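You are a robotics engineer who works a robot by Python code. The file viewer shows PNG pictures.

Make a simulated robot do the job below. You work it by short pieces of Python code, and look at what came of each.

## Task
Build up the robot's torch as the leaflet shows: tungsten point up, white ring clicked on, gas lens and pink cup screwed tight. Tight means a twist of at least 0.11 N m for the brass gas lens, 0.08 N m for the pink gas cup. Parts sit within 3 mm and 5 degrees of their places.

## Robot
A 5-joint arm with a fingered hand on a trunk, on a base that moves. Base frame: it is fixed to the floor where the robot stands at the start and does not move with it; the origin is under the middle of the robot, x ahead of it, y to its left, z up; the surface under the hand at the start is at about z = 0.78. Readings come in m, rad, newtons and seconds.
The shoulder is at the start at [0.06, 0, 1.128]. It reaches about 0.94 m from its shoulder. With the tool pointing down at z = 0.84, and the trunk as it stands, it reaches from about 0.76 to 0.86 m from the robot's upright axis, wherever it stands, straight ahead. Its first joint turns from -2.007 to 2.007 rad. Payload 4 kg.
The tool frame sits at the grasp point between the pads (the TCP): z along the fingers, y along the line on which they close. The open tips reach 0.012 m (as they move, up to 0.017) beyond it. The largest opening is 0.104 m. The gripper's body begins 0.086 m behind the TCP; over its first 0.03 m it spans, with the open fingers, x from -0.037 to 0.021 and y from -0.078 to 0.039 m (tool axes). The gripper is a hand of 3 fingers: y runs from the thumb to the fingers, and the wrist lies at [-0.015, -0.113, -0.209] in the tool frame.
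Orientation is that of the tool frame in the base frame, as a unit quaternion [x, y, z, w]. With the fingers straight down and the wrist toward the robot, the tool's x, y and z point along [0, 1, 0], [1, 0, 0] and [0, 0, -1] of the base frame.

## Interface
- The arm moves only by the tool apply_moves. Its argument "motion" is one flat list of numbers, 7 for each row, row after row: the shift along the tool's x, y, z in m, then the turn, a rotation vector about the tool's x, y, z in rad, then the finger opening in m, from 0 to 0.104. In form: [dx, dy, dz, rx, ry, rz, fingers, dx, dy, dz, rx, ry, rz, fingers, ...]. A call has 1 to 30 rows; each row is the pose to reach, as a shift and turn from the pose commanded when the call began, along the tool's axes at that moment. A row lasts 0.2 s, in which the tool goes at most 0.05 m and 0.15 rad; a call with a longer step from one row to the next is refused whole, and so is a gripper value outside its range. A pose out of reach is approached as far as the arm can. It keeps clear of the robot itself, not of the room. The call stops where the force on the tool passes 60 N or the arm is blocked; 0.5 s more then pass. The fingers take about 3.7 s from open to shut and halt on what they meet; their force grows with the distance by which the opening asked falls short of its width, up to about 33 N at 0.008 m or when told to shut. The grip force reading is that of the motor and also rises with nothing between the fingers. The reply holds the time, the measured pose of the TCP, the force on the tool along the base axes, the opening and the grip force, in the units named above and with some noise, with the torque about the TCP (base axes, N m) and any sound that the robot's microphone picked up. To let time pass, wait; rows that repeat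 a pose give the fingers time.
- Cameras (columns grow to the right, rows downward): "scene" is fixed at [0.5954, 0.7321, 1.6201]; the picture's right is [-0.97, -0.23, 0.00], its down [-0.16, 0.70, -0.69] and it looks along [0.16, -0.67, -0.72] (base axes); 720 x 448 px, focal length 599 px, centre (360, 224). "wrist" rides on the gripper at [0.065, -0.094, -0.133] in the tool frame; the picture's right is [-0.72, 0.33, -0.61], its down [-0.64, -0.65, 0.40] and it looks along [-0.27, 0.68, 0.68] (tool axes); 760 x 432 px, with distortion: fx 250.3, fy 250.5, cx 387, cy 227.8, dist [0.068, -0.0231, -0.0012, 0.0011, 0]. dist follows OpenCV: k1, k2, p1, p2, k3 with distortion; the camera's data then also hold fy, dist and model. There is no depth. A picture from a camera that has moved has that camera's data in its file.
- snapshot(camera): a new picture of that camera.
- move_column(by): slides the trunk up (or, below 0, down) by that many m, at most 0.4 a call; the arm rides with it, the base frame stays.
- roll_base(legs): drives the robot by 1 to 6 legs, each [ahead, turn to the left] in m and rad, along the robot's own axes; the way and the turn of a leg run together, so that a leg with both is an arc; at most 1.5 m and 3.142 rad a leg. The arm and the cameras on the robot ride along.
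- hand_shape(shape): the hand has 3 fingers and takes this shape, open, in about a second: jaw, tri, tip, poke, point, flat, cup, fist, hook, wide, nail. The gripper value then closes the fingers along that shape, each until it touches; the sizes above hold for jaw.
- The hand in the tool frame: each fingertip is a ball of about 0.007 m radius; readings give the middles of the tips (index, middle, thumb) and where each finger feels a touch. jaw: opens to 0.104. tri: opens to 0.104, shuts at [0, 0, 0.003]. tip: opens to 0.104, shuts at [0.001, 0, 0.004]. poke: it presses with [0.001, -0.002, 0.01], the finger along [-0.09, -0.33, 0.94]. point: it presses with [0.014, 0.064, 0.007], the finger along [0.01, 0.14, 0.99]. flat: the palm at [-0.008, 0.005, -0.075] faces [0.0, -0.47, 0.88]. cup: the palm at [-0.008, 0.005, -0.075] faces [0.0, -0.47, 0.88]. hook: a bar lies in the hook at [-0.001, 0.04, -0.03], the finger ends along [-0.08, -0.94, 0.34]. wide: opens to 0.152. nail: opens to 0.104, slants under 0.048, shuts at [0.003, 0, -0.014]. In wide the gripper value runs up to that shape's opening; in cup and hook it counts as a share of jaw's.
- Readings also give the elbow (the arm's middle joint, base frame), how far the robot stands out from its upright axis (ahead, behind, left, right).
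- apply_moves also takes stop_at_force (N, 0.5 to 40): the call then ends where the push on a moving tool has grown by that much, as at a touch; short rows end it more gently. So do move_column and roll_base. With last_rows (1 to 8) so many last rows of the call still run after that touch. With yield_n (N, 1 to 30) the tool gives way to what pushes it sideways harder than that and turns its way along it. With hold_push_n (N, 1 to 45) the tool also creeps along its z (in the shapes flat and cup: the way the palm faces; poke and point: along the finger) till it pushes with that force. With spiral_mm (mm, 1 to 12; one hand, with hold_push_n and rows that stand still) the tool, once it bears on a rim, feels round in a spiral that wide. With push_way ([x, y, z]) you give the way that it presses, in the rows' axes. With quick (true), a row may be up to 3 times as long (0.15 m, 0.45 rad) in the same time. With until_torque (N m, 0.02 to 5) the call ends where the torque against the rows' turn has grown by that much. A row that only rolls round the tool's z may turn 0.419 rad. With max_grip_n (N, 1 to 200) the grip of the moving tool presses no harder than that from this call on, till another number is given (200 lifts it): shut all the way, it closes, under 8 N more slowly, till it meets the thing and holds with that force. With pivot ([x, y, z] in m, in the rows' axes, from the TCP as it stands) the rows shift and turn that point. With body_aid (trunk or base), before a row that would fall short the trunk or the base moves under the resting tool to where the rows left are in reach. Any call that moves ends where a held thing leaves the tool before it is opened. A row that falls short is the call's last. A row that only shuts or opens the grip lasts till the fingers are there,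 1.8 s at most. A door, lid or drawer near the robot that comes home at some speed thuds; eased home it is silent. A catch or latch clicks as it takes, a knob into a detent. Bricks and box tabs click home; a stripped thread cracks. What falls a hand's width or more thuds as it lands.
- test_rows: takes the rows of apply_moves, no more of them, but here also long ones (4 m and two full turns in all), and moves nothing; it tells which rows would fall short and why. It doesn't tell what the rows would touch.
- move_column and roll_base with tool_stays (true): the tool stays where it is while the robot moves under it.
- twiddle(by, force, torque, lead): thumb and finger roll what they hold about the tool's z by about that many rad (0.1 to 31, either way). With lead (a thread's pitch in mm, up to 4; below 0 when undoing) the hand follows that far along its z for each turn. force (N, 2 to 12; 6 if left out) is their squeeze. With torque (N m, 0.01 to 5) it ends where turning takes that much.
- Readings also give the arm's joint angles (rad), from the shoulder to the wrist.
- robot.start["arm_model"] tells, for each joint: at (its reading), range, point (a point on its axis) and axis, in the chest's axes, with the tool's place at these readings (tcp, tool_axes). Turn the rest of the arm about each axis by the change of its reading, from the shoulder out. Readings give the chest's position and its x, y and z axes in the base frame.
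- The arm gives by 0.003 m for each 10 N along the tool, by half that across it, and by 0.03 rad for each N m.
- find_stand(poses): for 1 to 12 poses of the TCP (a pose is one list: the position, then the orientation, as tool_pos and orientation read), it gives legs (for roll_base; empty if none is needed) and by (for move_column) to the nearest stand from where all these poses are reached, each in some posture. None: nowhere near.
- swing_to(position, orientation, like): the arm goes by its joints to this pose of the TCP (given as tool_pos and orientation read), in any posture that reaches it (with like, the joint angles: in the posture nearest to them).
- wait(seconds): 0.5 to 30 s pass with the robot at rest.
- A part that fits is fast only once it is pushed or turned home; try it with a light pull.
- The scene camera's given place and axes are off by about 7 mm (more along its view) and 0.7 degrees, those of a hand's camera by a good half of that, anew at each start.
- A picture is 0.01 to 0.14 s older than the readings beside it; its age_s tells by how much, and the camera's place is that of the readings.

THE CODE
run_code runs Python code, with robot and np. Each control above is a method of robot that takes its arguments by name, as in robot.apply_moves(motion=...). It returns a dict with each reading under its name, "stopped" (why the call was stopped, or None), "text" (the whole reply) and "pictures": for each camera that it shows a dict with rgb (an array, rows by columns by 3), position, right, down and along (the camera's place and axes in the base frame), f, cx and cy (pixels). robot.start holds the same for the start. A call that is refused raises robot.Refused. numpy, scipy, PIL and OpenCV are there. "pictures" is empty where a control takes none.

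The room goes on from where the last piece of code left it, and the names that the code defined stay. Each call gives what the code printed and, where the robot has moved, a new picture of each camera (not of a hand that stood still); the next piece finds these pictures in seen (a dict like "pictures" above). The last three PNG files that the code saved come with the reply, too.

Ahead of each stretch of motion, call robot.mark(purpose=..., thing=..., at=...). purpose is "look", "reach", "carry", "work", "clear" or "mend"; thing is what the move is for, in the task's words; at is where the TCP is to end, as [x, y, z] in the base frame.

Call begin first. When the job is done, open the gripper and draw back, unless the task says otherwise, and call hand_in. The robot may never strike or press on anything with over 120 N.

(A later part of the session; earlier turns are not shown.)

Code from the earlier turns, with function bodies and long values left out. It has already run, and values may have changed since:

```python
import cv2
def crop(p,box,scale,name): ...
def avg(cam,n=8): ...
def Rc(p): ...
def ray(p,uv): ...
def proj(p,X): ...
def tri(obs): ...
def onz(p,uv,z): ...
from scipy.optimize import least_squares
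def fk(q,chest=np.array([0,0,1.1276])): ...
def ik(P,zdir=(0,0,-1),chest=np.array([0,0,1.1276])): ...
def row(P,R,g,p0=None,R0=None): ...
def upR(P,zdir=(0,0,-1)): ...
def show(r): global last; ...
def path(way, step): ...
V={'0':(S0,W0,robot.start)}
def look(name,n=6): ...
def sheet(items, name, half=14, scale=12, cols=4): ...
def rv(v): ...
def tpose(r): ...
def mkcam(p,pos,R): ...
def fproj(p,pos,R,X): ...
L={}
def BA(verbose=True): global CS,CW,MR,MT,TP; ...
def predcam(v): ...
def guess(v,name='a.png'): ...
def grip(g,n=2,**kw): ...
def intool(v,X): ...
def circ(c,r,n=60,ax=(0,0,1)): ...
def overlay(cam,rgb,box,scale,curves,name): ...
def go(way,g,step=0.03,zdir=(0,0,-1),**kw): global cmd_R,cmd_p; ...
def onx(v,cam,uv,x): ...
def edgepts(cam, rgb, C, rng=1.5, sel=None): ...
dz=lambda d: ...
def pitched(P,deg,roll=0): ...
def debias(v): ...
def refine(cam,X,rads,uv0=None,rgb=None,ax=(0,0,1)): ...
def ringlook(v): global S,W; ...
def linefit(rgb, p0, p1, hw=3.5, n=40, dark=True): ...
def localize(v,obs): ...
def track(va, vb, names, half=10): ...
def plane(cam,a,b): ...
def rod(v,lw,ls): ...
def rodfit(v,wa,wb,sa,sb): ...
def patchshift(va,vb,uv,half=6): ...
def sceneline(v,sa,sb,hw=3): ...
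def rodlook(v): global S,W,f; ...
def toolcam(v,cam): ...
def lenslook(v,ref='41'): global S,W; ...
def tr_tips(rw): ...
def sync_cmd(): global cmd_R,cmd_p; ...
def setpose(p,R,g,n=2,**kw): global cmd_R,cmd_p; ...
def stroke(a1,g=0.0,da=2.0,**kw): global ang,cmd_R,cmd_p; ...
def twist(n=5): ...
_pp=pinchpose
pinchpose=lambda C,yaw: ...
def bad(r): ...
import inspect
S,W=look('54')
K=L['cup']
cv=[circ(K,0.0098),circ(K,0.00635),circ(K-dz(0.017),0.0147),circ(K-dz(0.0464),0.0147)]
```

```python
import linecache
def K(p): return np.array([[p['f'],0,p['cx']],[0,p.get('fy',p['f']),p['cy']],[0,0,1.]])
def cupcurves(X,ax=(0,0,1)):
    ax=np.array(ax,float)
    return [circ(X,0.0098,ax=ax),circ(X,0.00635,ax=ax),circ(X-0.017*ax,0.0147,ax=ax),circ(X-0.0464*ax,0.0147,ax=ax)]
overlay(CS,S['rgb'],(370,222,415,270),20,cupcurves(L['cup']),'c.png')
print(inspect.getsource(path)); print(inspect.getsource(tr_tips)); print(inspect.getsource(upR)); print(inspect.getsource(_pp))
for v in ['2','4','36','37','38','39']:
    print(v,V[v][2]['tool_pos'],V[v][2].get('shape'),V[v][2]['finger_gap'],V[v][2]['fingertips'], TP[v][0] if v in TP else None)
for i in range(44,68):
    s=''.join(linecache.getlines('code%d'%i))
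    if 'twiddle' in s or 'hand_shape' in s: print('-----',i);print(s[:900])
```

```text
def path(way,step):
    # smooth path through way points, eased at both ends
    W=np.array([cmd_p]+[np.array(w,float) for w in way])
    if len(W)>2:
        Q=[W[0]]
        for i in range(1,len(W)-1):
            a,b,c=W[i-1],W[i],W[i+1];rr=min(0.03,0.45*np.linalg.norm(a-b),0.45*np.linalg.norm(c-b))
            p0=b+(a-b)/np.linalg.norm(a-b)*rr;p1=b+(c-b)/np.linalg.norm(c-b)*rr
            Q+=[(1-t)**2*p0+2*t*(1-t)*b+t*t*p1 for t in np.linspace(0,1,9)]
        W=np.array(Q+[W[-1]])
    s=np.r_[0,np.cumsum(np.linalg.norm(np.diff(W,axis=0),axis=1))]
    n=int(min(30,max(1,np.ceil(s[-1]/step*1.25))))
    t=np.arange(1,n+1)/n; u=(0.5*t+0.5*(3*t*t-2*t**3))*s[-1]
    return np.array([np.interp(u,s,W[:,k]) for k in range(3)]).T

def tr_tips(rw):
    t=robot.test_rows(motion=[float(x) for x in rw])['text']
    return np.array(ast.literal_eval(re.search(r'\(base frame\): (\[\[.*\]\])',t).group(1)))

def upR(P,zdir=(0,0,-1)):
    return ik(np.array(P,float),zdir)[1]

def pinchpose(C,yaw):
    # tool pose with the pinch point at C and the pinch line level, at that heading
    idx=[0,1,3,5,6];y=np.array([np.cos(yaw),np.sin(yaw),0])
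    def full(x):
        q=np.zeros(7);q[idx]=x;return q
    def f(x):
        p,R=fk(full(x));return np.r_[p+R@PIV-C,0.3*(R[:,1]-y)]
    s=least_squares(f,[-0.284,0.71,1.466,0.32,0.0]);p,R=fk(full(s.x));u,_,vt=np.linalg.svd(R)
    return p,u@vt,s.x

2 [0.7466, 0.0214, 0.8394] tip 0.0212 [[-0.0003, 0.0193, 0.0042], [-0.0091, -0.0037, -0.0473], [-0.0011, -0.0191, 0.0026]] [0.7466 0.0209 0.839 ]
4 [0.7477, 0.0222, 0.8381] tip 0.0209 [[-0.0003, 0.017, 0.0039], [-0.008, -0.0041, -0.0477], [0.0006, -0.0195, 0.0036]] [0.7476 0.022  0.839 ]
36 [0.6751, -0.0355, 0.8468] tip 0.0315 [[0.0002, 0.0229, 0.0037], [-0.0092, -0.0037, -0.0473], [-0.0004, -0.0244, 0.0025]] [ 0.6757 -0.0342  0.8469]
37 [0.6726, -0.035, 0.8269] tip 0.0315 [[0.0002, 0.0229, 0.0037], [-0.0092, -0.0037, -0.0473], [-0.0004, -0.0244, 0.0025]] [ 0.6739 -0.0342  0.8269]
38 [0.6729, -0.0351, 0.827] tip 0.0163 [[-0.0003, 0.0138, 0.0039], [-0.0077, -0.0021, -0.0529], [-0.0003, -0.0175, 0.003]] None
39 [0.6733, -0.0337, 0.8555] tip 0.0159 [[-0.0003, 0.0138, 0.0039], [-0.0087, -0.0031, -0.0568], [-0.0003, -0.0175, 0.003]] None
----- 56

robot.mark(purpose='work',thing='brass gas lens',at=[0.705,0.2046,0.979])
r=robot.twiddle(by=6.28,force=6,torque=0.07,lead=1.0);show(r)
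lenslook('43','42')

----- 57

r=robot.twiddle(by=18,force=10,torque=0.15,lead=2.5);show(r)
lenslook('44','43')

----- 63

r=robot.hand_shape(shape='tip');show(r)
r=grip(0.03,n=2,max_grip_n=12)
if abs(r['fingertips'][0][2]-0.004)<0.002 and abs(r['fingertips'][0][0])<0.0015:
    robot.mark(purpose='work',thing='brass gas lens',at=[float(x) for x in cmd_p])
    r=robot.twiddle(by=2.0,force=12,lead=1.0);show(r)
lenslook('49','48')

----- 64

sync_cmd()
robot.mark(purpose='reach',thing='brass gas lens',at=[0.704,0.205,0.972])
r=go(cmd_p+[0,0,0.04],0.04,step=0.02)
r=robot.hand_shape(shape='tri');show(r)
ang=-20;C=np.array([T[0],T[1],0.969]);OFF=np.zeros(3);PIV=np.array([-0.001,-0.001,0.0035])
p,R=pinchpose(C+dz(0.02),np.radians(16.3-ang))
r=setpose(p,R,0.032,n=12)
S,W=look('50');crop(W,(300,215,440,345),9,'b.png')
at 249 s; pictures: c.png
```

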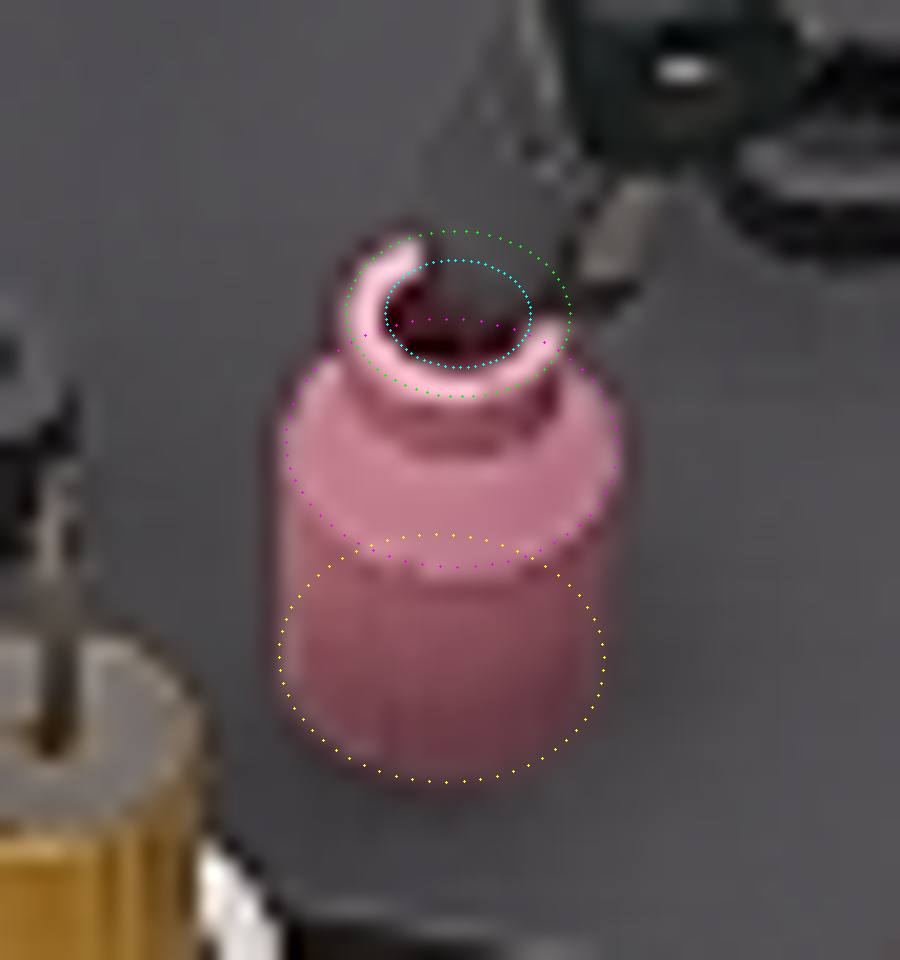

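```python
robot.mark(purpose='reach',thing='pink gas cup',at=[0.7009,0.0334,0.820])
r=go([np.array([0.702,0.13,1.03]),np.array([0.7009,0.0334,0.93]),np.array([0.7009,0.0334,0.885])],0.09,step=0.04)
r=robot.hand_shape(shape='tip');show(r)
r=go(np.array([0.7009,0.0334,0.845]),0.044,step=0.006)
S,W=look('55');g=guess('55');print(g)
```

```text
time_s: 251.5 | tool_pos: [0.7008, 0.0333, 0.8845] | wrist_force: [-0.6, 0.0, 0.0] | ft_torque: [0.03, 0.0, -0.03] | finger_gap: 0.0886 | grip_force: 0.0 | shape: tri | fingertips: [[0.009, 0.0519, 0.0037], [-0.0083, 0.0522, 0.0039], [-0.0002, -0.053, 0.0027]] | joint angles: [-0.028, 0.801, 0.0, 1.632, 0.0, 0.065, -0.002] | joints allow a turn about the tool's z of: [0.0, 0.0] | chest position: [-0.0002, 0.0005, 1.1287]
   z axis [ 0.  0. -1.] yaw 1.62 cmd [0.7009 0.0334 0.885 ] stopped None
time_s: 252.4 | tool_pos: [0.701, 0.0334, 0.8843] | wrist_force: [0.1, -0.1, -0.8] | ft_torque: [0.02, -0.03, -0.02] | finger_gap: 0.0962 | grip_force: 0.1 | shape: tip | fingertips: [[0.0008, 0.0577, 0.0019], [-0.0093, -0.005, -0.0447], [-0.0001, -0.0603, 0.0022]] | joint angles: [-0.028, 0.801, 0.0, 1.63, 0.0, 0.065, -0.002] | chest position: [-0.0, 0.0005, 1.1286]
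   z axis [ 0.  0. -1.] yaw 1.78 cmd [0.7009 0.0334 0.885 ] stopped None
time_s: 254.8 | tool_pos: [0.7017, 0.0342, 0.8453] | wrist_force: [0.0, -0.2, 0.1] | ft_torque: [0.0, 0.02, 0.0] | finger_gap: 0.0439 | grip_force: 0.1 | shape: tip | fingertips: [[0.0003, 0.0284, 0.004], [-0.0088, -0.004, -0.0469], [0.0003, -0.0303, 0.0029]] | joint angles: [-0.03, 0.88, 0.0, 1.618, 0.0, -0.002, 0.0] | joints allow a turn about the tool's z of: [0.0, 0.0] | chest position: [-0.0001, 0.0005, 1.1286]
   z axis [ 0.  0. -1.] yaw 1.78 cmd [0.7009 0.0334 0.845 ] stopped None
{'collet': array([406.5876, 246.7705]), 'cup': array([372.6086, 283.2482]), 'lens': array([417.868 , 375.3008]), 'pA': array([  7.0685, 103.395 ]), 'pB': array([137.1728, 212.1393]), 'pC': array([237.0911, 163.2807]), 'ring': array([449.1286, 405.6462]), 'screw1': array([271.8426, 341.5251]), 'screw2': array([365.5204, 223.3418]), 'whold': array([496.2653, 337.196 ]), 'wtip': array([643.5952, 322.0856]), 'col2': array([409.6965, 250.7234]), 'ctop': array([323.7293,  79.4305]), 'ring2': array([433.1396, 322.8756]), 'ring3': array([428.3218, 300.5452])}
at 255 s; pictures: scene, wrist, a.png
```

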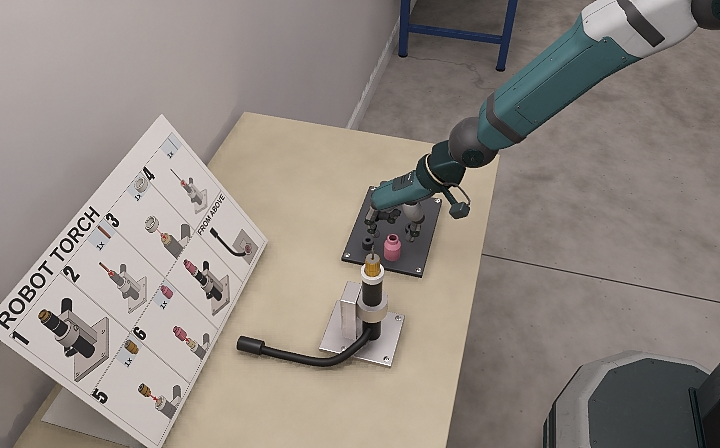

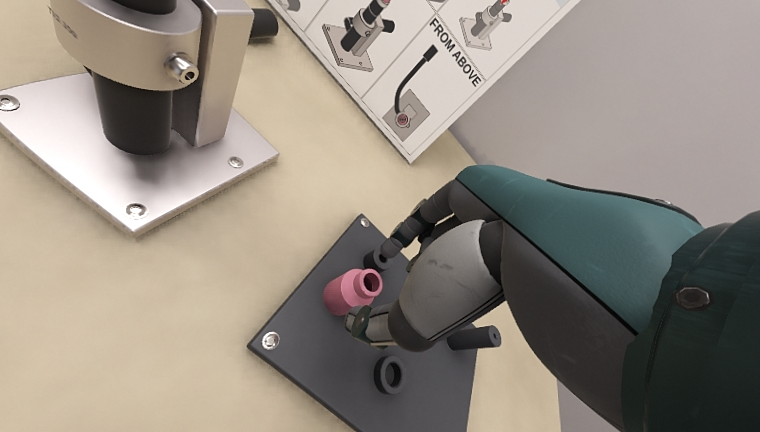

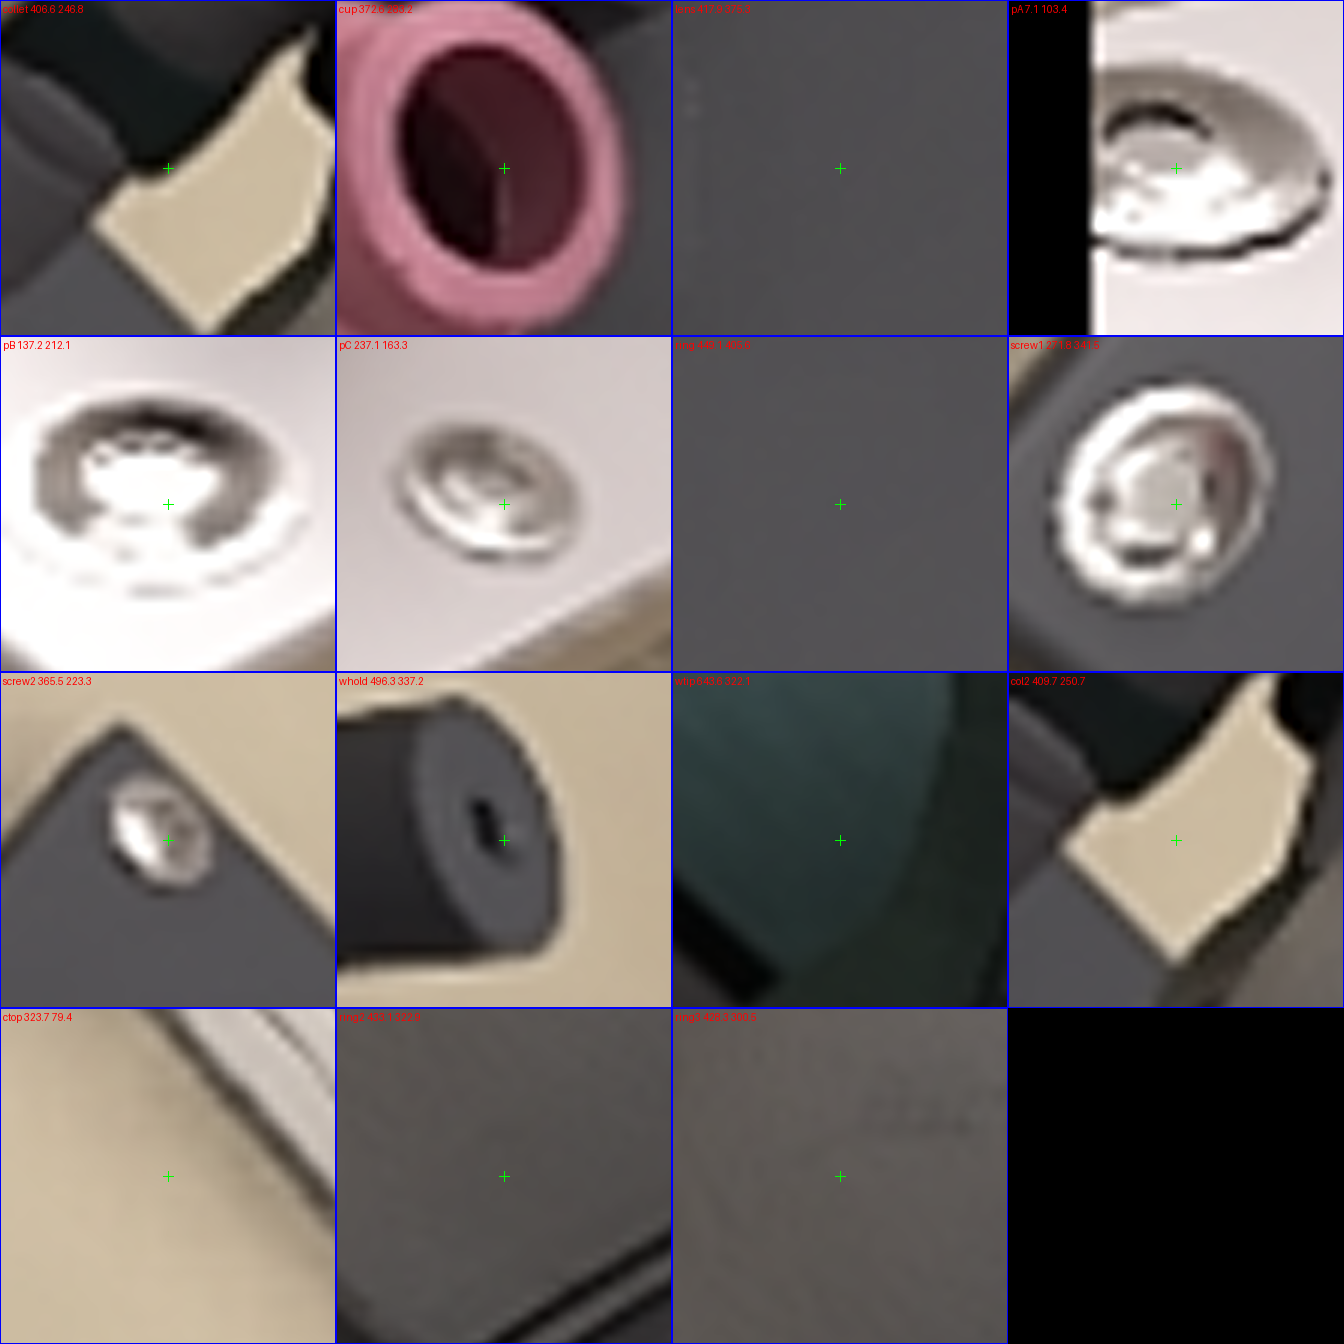

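```python
c=predcam('55')
uv=refine(c,L['cup'],[0.00635],uv0=g['cup']+np.array([-12,-11])/12,rgb=W['rgb'])
obs={'cup':uv,'pB':g['pB']+np.array([-11,-12])/12,'pC':g['pC']+np.array([-15,-12])/12,'screw1':g['screw1']+np.array([-11,-9])/12,'screw2':g['screw2']+np.array([-7,-9])/12,'whold':g['whold']+np.array([-14,-12])/12}
localize('55',obs);print(intool('55',L['cup']))
overlay(CW['55'],W['rgb'],(310,235,420,335),11,cupcurves(L['cup']),'b.png')
uvs=refine(CS,L['cup'],[0.00635],rgb=S['rgb']);print(uvs,proj(CS,L['cup']),tri([(CS,uvs),(CW['55'],uv)]))
```

```text
pose 55 [0.7014 0.0334 0.8456] corr [-0.0003 -0.0008  0.0003 -0.0014  0.0002 -0.0014] res [-0.0401  0.0856 -0.2364  0.0095  0.3113  0.1412  0.0661 -0.2825 -0.1317  0.0535  0.1233  0.0201]
[ 0.0008 -0.0015  0.0067]
(np.float64(392.92232323819553), np.float64(237.90108060877017)) [[392.9183 237.6749]] (array([0.6999, 0.0342, 0.8386]), [np.float64(0.00020268558875509546), np.float64(0.00020268558875510668)])
at 255 s; pictures: b.png
```

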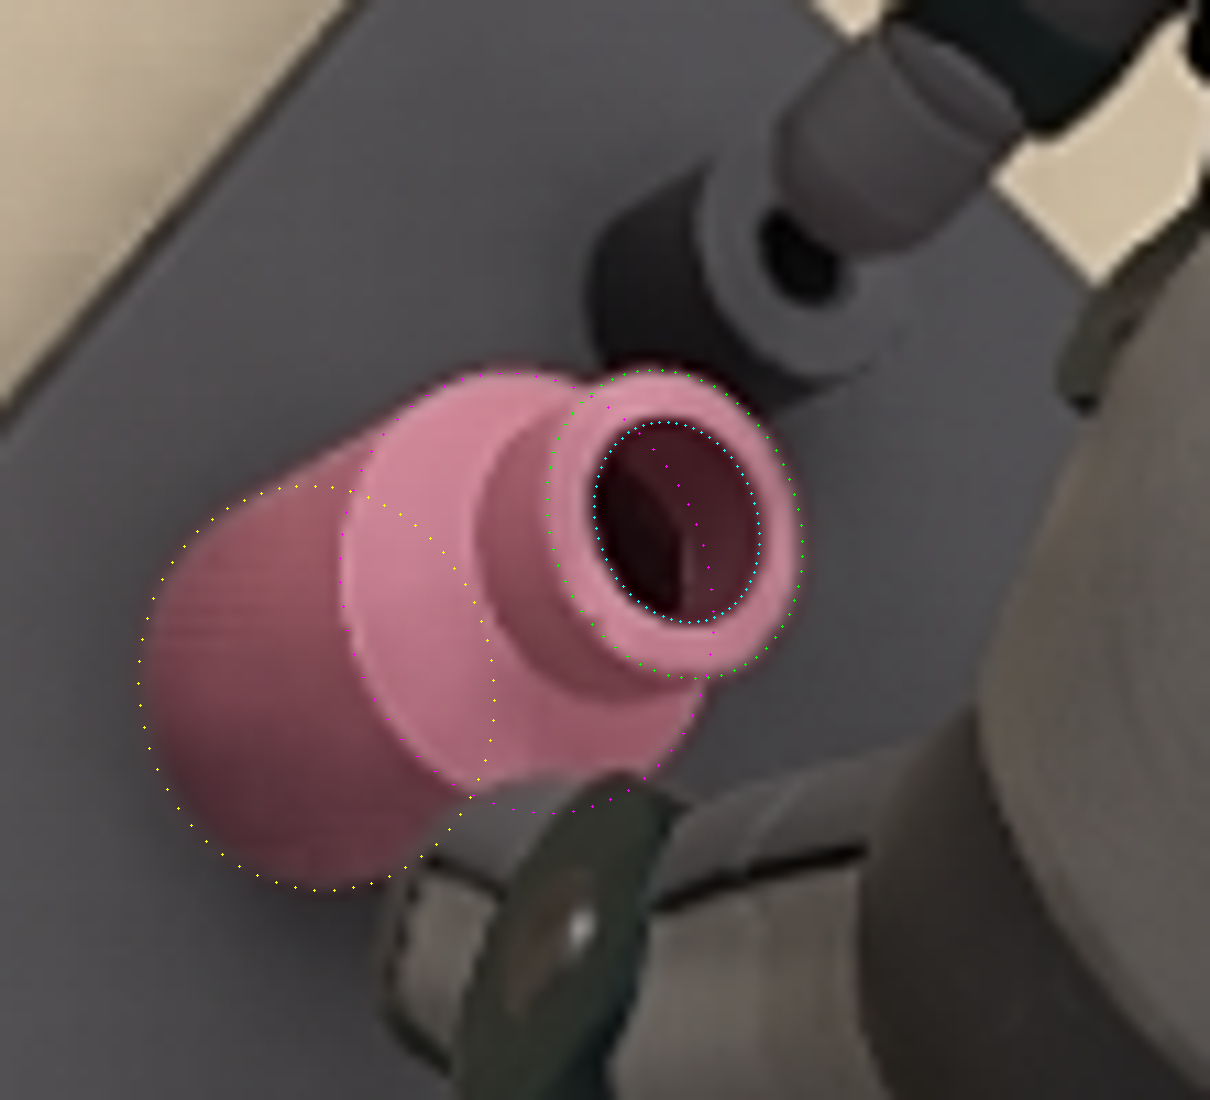

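```python
r=go(np.array([0.7006,0.0335,0.8195]),0.040,step=0.006)
r=grip(0.0,n=2,max_grip_n=6)
S,W=look('56');localize('56',track('55','56',['pB','pC','screw1','screw2','whold'],8))
print(intool('56',L['cup']))
overlay(CW['56'],W['rgb'],(320,235,430,345),10,cupcurves(L['cup']),'b.png')
overlay(CS,S['rgb'],(360,212,425,275),15,cupcurves(L['cup']),'c.png')
```

```text
time_s: 256.3 | tool_pos: [0.7017, 0.0341, 0.8196] | wrist_force: [-0.6, -0.6, 0.4] | ft_torque: [0.01, -0.03, 0.0] | finger_gap: 0.0419 | grip_force: 0.1 | shape: tip | fingertips: [[0.0007, 0.0274, 0.0039], [-0.0088, -0.004, -0.0469], [-0.0003, -0.0286, 0.0026]] | joint angles: [-0.03, 0.935, 0.0, 1.599, 0.0, -0.038, 0.0] | joints allow a turn about the tool's z of: [0.0, 0.0] | chest position: [0.0001, 0.0005, 1.1286]
   z axis [ 0.  0. -1.] yaw 1.78 cmd [0.7006 0.0335 0.8195] stopped None
time_s: 258.2 | tool_pos: [0.7017, 0.0342, 0.8198] | wrist_force: [0.2, 0.3, 0.8] | mean force: [0.03, -0.1, 0.14] | ft_torque: [0.01, 0.03, 0.0] | finger_gap: 0.0295 | grip_force: 5.4 | shape: tip | fingertips: [[-0.0003, 0.0201, 0.0032], [-0.009, -0.0027, -0.0542], [0.0, -0.0197, 0.0018]] | touch: [[-0.0009, 0.0146, 0.0031], -, [0.001, -0.014, 0.0019]] | joint angles: [-0.03, 0.935, 0.0, 1.599, 0.0, -0.038, 0.0] | joints allow a turn about the tool's z of: [0.0, 0.0] | chest position: [-0.0, 0.0005, 1.1286]
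   z axis [ 0.  0. -1.] yaw 1.78 cmd [0.7006 0.0335 0.8195] stopped None
pose 56 [0.7127 0.0348 0.7808] corr [ 0.011   0.0006 -0.039   0.2863  0.0029  0.0819] res [-0.225  -0.4747  6.7266  3.425  -0.0782  2.401  23.9925 -8.5373 -0.3454 -0.2329]
[ 0.0171 -0.0118 -0.0557]
at 258 s; pictures: scene, wrist, b.png, c.png
```

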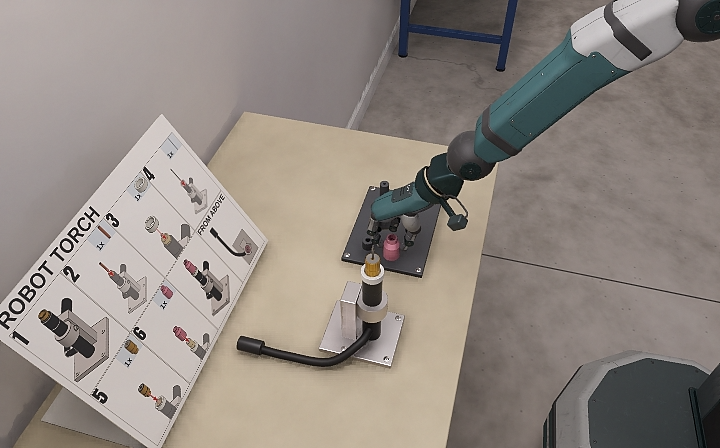

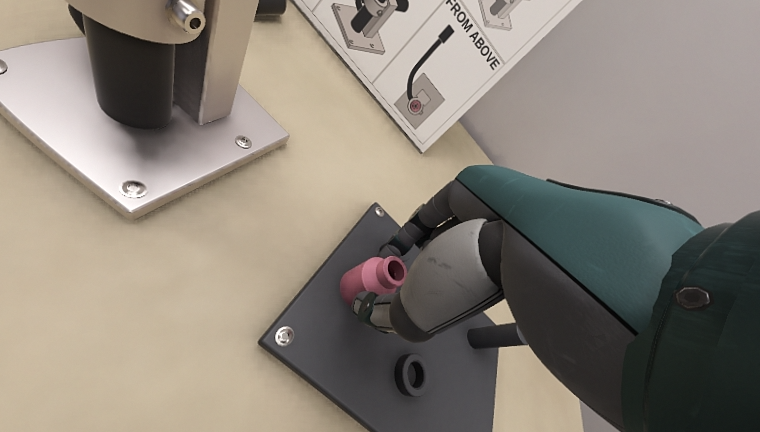

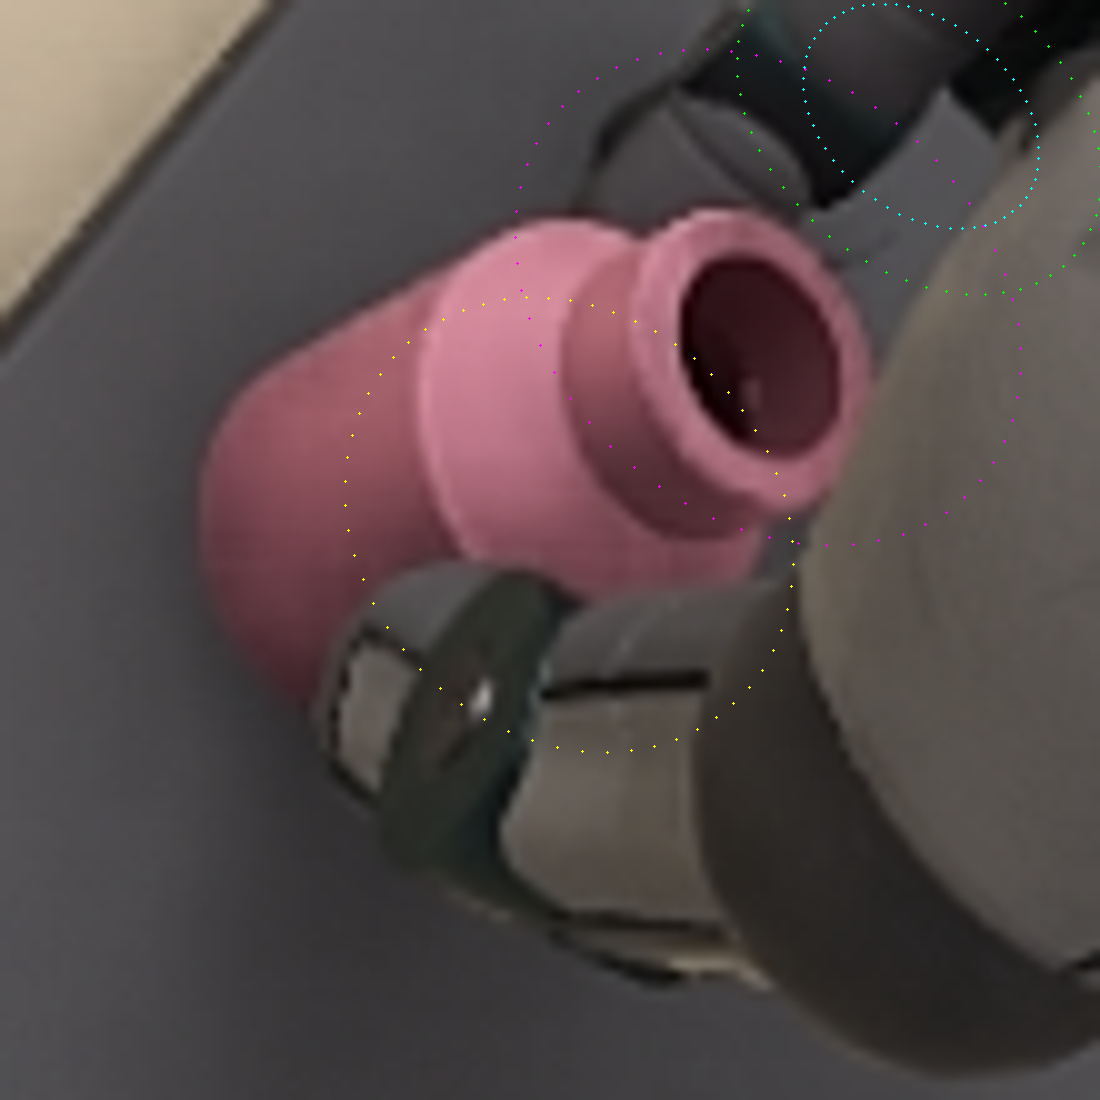

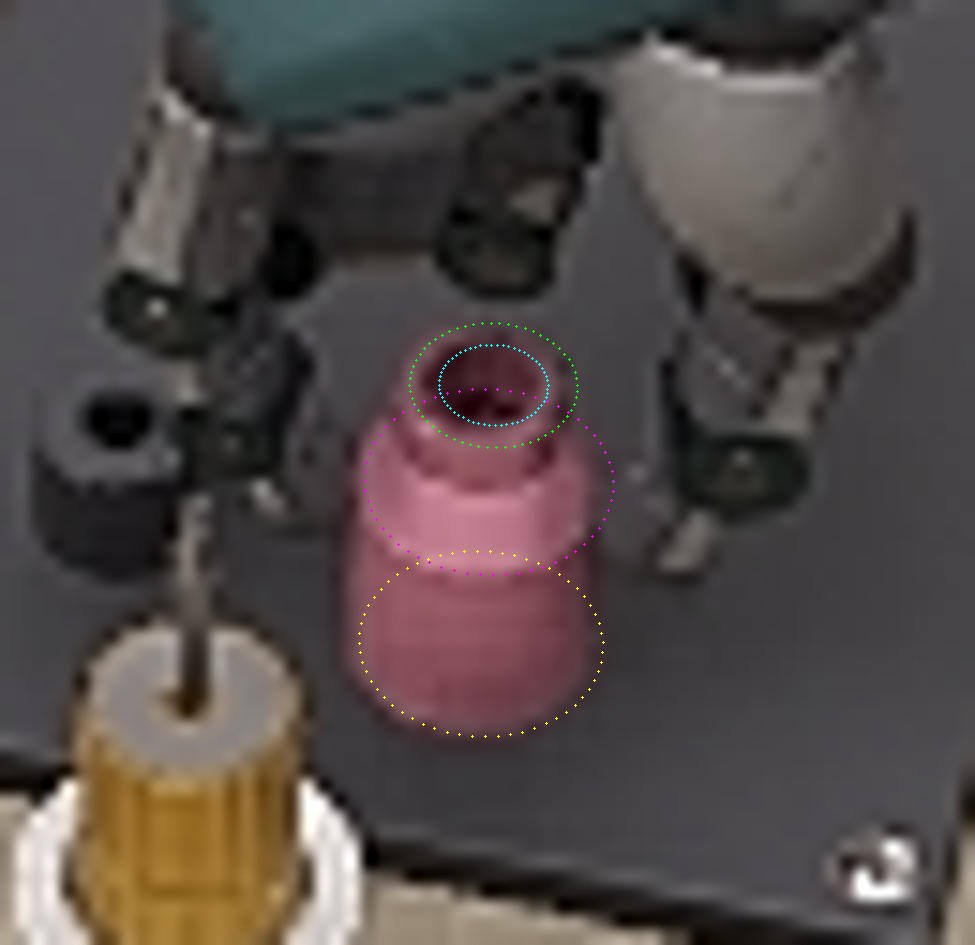

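```python
robot.mark(purpose='carry',thing='pink gas cup',at=[0.703,0.2048,0.985])
r=go([np.array([0.7006,0.0335,0.88]),np.array([0.702,0.10,1.052]),np.array([0.703,0.2048,1.048])],0.0,step=0.018)
S,W=look('57');g=guess('57');print(g)
crop(W,(310,235,430,345),10,'b.png');crop(S,(335,185,425,295),10,'c.png')
```

```text
time_s: 263.5 | tool_pos: [0.7044, 0.2049, 1.0475] | wrist_force: [-0.7, 0.3, -0.4] | ft_torque: [-0.01, 0.0, 0.01] | finger_gap: 0.0285 | grip_force: 5.5 | shape: tip | fingertips: [[-0.0003, 0.0201, 0.0032], [-0.0097, -0.0023, -0.0587], [0.0, -0.0197, 0.0018]] | touch: [[-0.0016, 0.0159, 0.0026], -, [0.0011, -0.014, 0.002]] | joint angles: [-0.284, 0.621, 0.0, 1.412, 0.0, 0.463, -0.002] | joints allow a turn about the tool's z of: [0.0, 0.0] | chest position: [-0.0, 0.0007, 1.1286]
   z axis [-0.0024 -0.0032 -1.    ] yaw 16.35 cmd [0.703  0.2048 1.048 ] stopped None
{'L1': array([551.8868, 229.6133]), 'collet': array([386.7972, 404.7436]), 'pA': array([222.6625, 323.3733]), 'pB': array([259.4741, 376.2745]), 'pC': array([304.9943, 335.1751]), 'screw2': array([368.4399, 368.366 ]), 'torch': array([317.8873, 306.6133]), 'col2': array([388.1873, 407.9092]), 'ctop': array([320.8922, 304.9908]), 'ltop': array([331.3172, 300.5478])}
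at 263 s; pictures: scene, wrist, a.png, b.png, c.png
```

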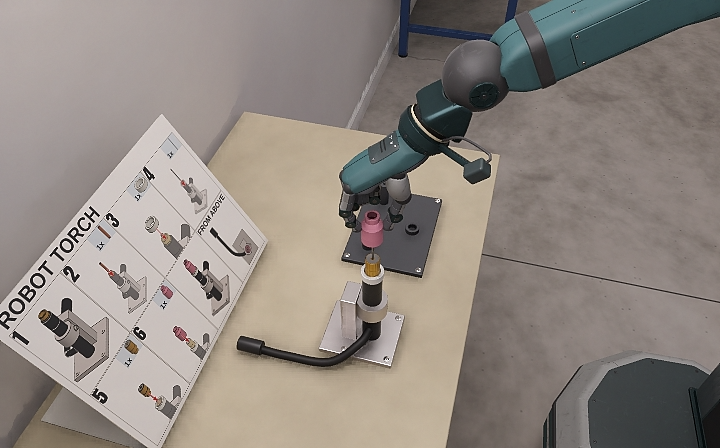

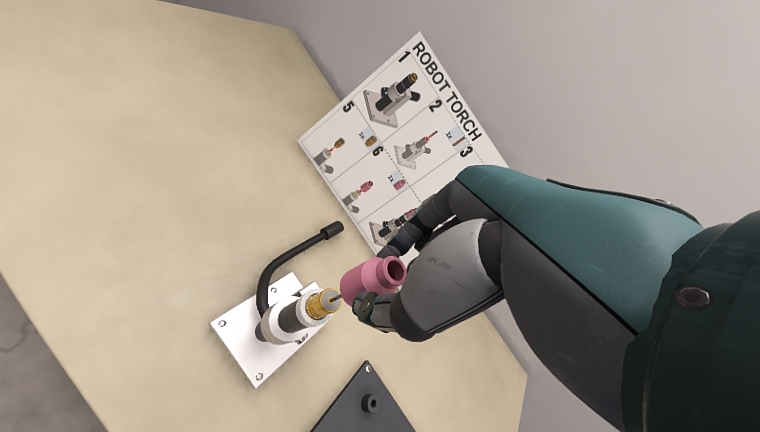

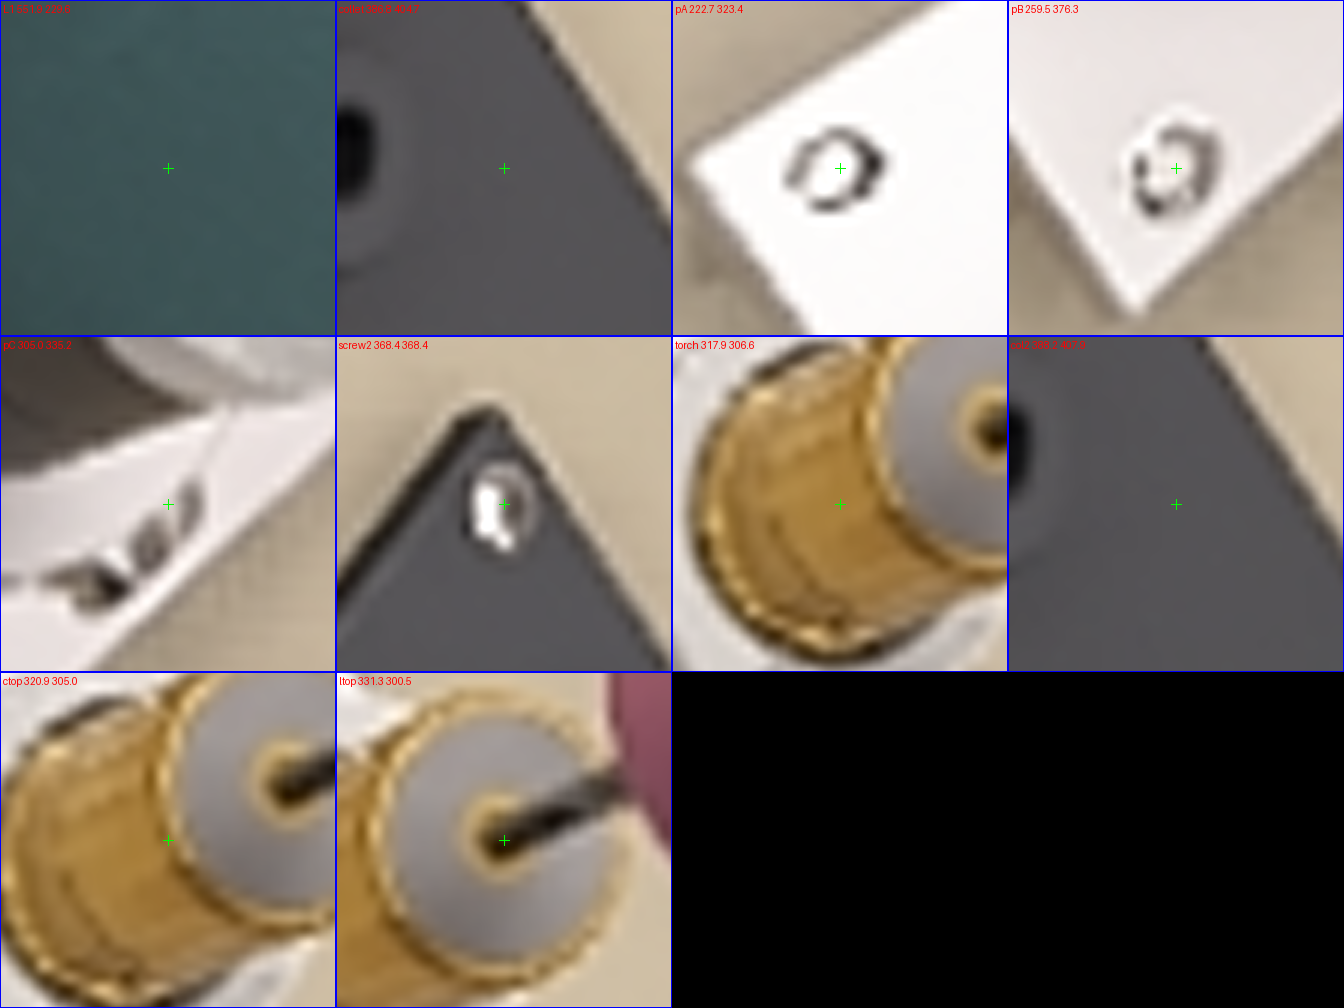

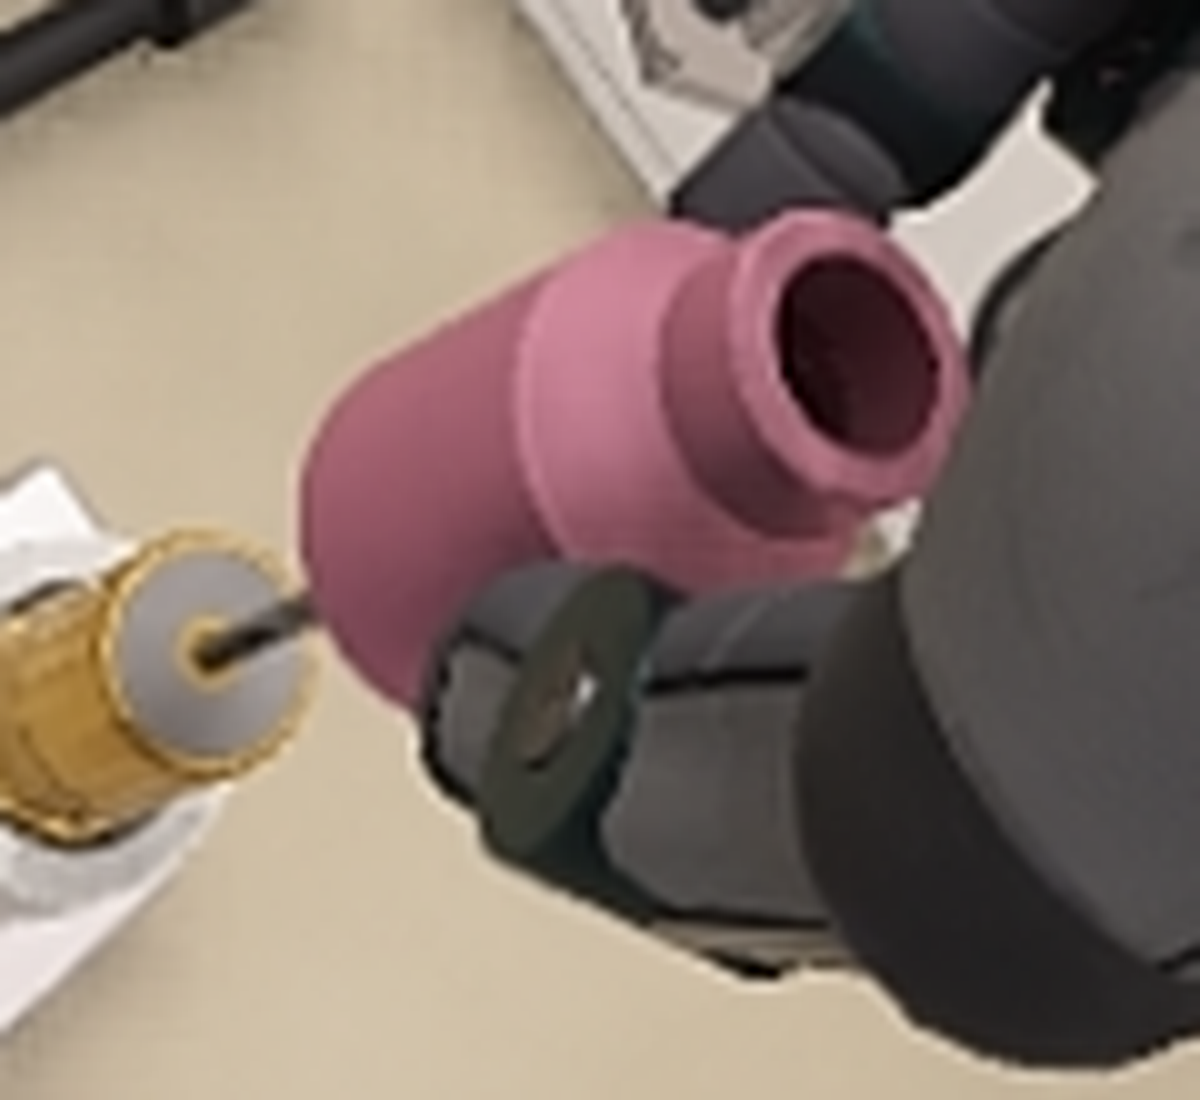

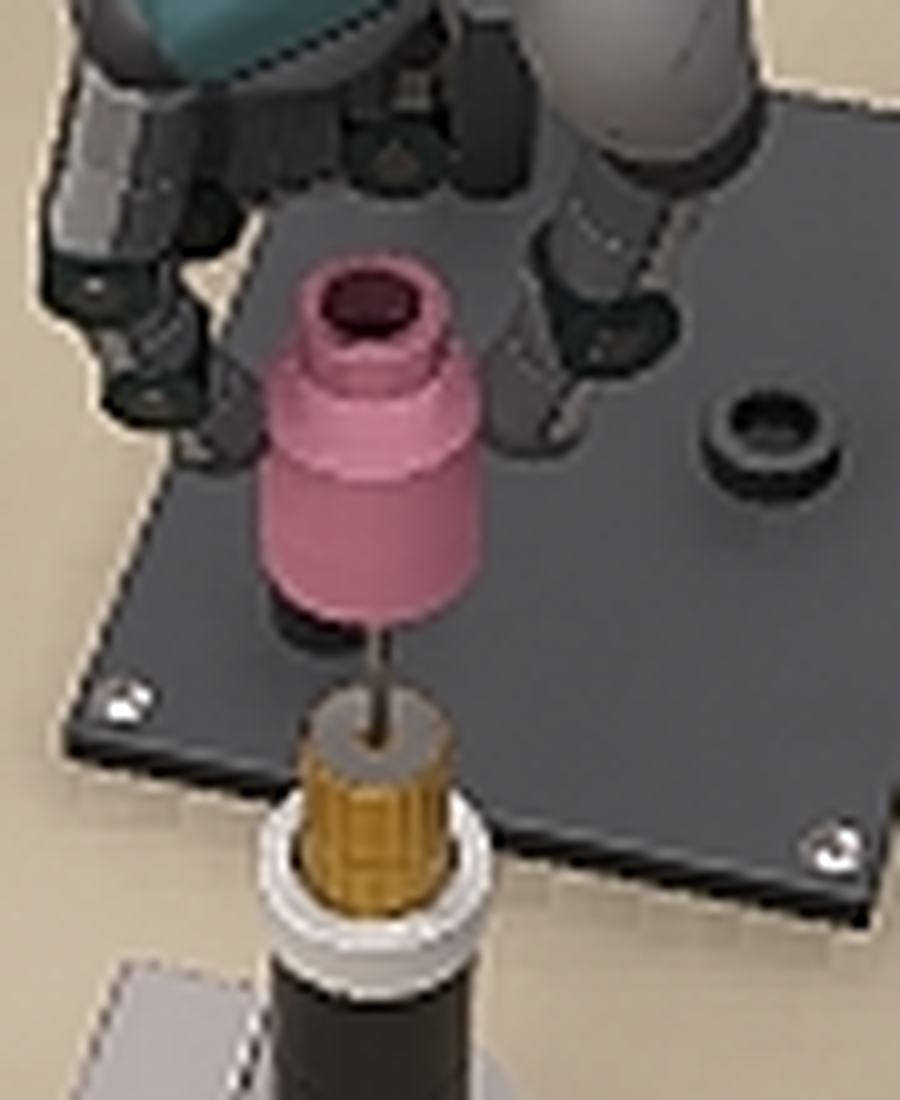

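```python
obs={'pA':g['pA']+np.array([-5,3])/12,'pB':g['pB']+np.array([-4,3])/12,'screw2':g['screw2']+np.array([-4,2])/12,'ltop':g['ltop']+np.array([-8,0])/12}
localize('57',obs)
def cupfit(v,X0,ax0=(0,0,1.),bottom=True):
    S,W,_=V[v];x=np.r_[X0,ax0[0],ax0[1]]
    def geo(x):
        a=np.array([x[3],x[4],1.]);a/=np.linalg.norm(a);X=x[:3];out=[]
        for cam,rgb,nm in ((CW[v],W['rgb'],'w'),(CS,S['rgb'],'s')):
            d=np.array(cam['position'])-X;e1=d-a*(d@a);dist=np.linalg.norm(e1);e1/=dist;e2=np.cross(a,e1)
            arc=lambda h,r,t0,t1,n:np.array([X-h*a+r*(np.cos(t)*e1+np.sin(t)*e2) for t in np.radians(np.linspace(t0,t1,n))])
            out.append((cam,rgb,arc(0,0.00635,0,355,48),0))
            if bottom: out.append((cam,rgb,arc(0.0464,0.0147,-80,80 if nm=='s' else 20,24),1))
            t=np.arccos(0.0147/dist)
            for sg in ((-1,1) if nm=='s' else (-1,)):
                out.append((cam,rgb,np.array([X-h*a+0.0147*(np.cos(t)*e1+sg*np.sin(t)*e2) for h in np.linspace(0.022 if nm=='w' else 0.03,0.044,12)]),1))
        return out
    for rng in (2.5,1.5,1.2):
        E=[]
        for cam,rgb,Cv,k in geo(x):
            U=proj(cam,Cv);tg=np.gradient(U,axis=0);n=np.c_[tg[:,1],-tg[:,0]];n/=np.linalg.norm(n,axis=1)[:,None]
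            s=np.linspace(-rng-0.5,rng+0.5,41);Q=U[:,None]+s[None,:,None]*n[:,None]
            I=cv2.remap(rgb.astype(np.float32),(Q[...,0]-.5).astype(np.float32),(Q[...,1]-.5).astype(np.float32),cv2.INTER_CUBIC)
            G=np.linalg.norm(I[:,6:]-I[:,:-6],axis=2);j=G.argmax(1);E.append((U+s[3:-3][j][:,None]*n,n))
        def f(x): return np.concatenate([((proj(cam,Cv)-P)*n).sum(1) for (cam,_,Cv,_),(P,n) in zip(geo(x),E)])
        s_=least_squares(f,x,x_scale=[1e-3]*3+[0.02]*2,loss='soft_l1',f_scale=0.4);x=s_.x
    a=np.array([x[3],x[4],1.]);a/=np.linalg.norm(a)
    print('top',x[:3],'bottom',x[:3]-0.0464*a,'tilt deg',np.degrees(x[3:]),'rms',np.sqrt(np.mean(s_.fun**2)),'top in tool',intool(v,x[:3]),'bottom in tool',intool(v,x[:3]-0.0464*a))
    G=geo(x)
    overlay(CW[v],W['rgb'],(310,235,430,345),10,[c for cam,_,c,_ in G if cam is not CS],'b.png')
    u=proj(CS,x[:3])[0].astype(int);overlay(CS,S['rgb'],(u[0]-35,u[1]-20,u[0]+35,u[1]+65),13,[c for cam,_,c,_ in G if cam is CS],'c.png')
    return x[:3],a
p,R=TP['57'];Xc,Ac=cupfit('57',p+R@np.array([0.0003,0,-0.019]))
```

```text
pose 57 [0.7046 0.2046 1.0479] corr [ 0.0002 -0.0003  0.0004  0.0009 -0.0006 -0.0001] res [-0.0079 -0.0312 -0.0656 -0.0358  0.0547 -0.0158  0.041   0.0552]
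top [0.7044 0.2052 1.0665] bottom [0.7042 0.2046 1.0201] tilt deg [0.155  0.7713] rms 0.44701937320530644 top in tool [ 0.0007 -0.0001 -0.0186] bottom in tool [ 0.0002 -0.0003  0.0278]
at 263 s; pictures: b.png, c.png
```

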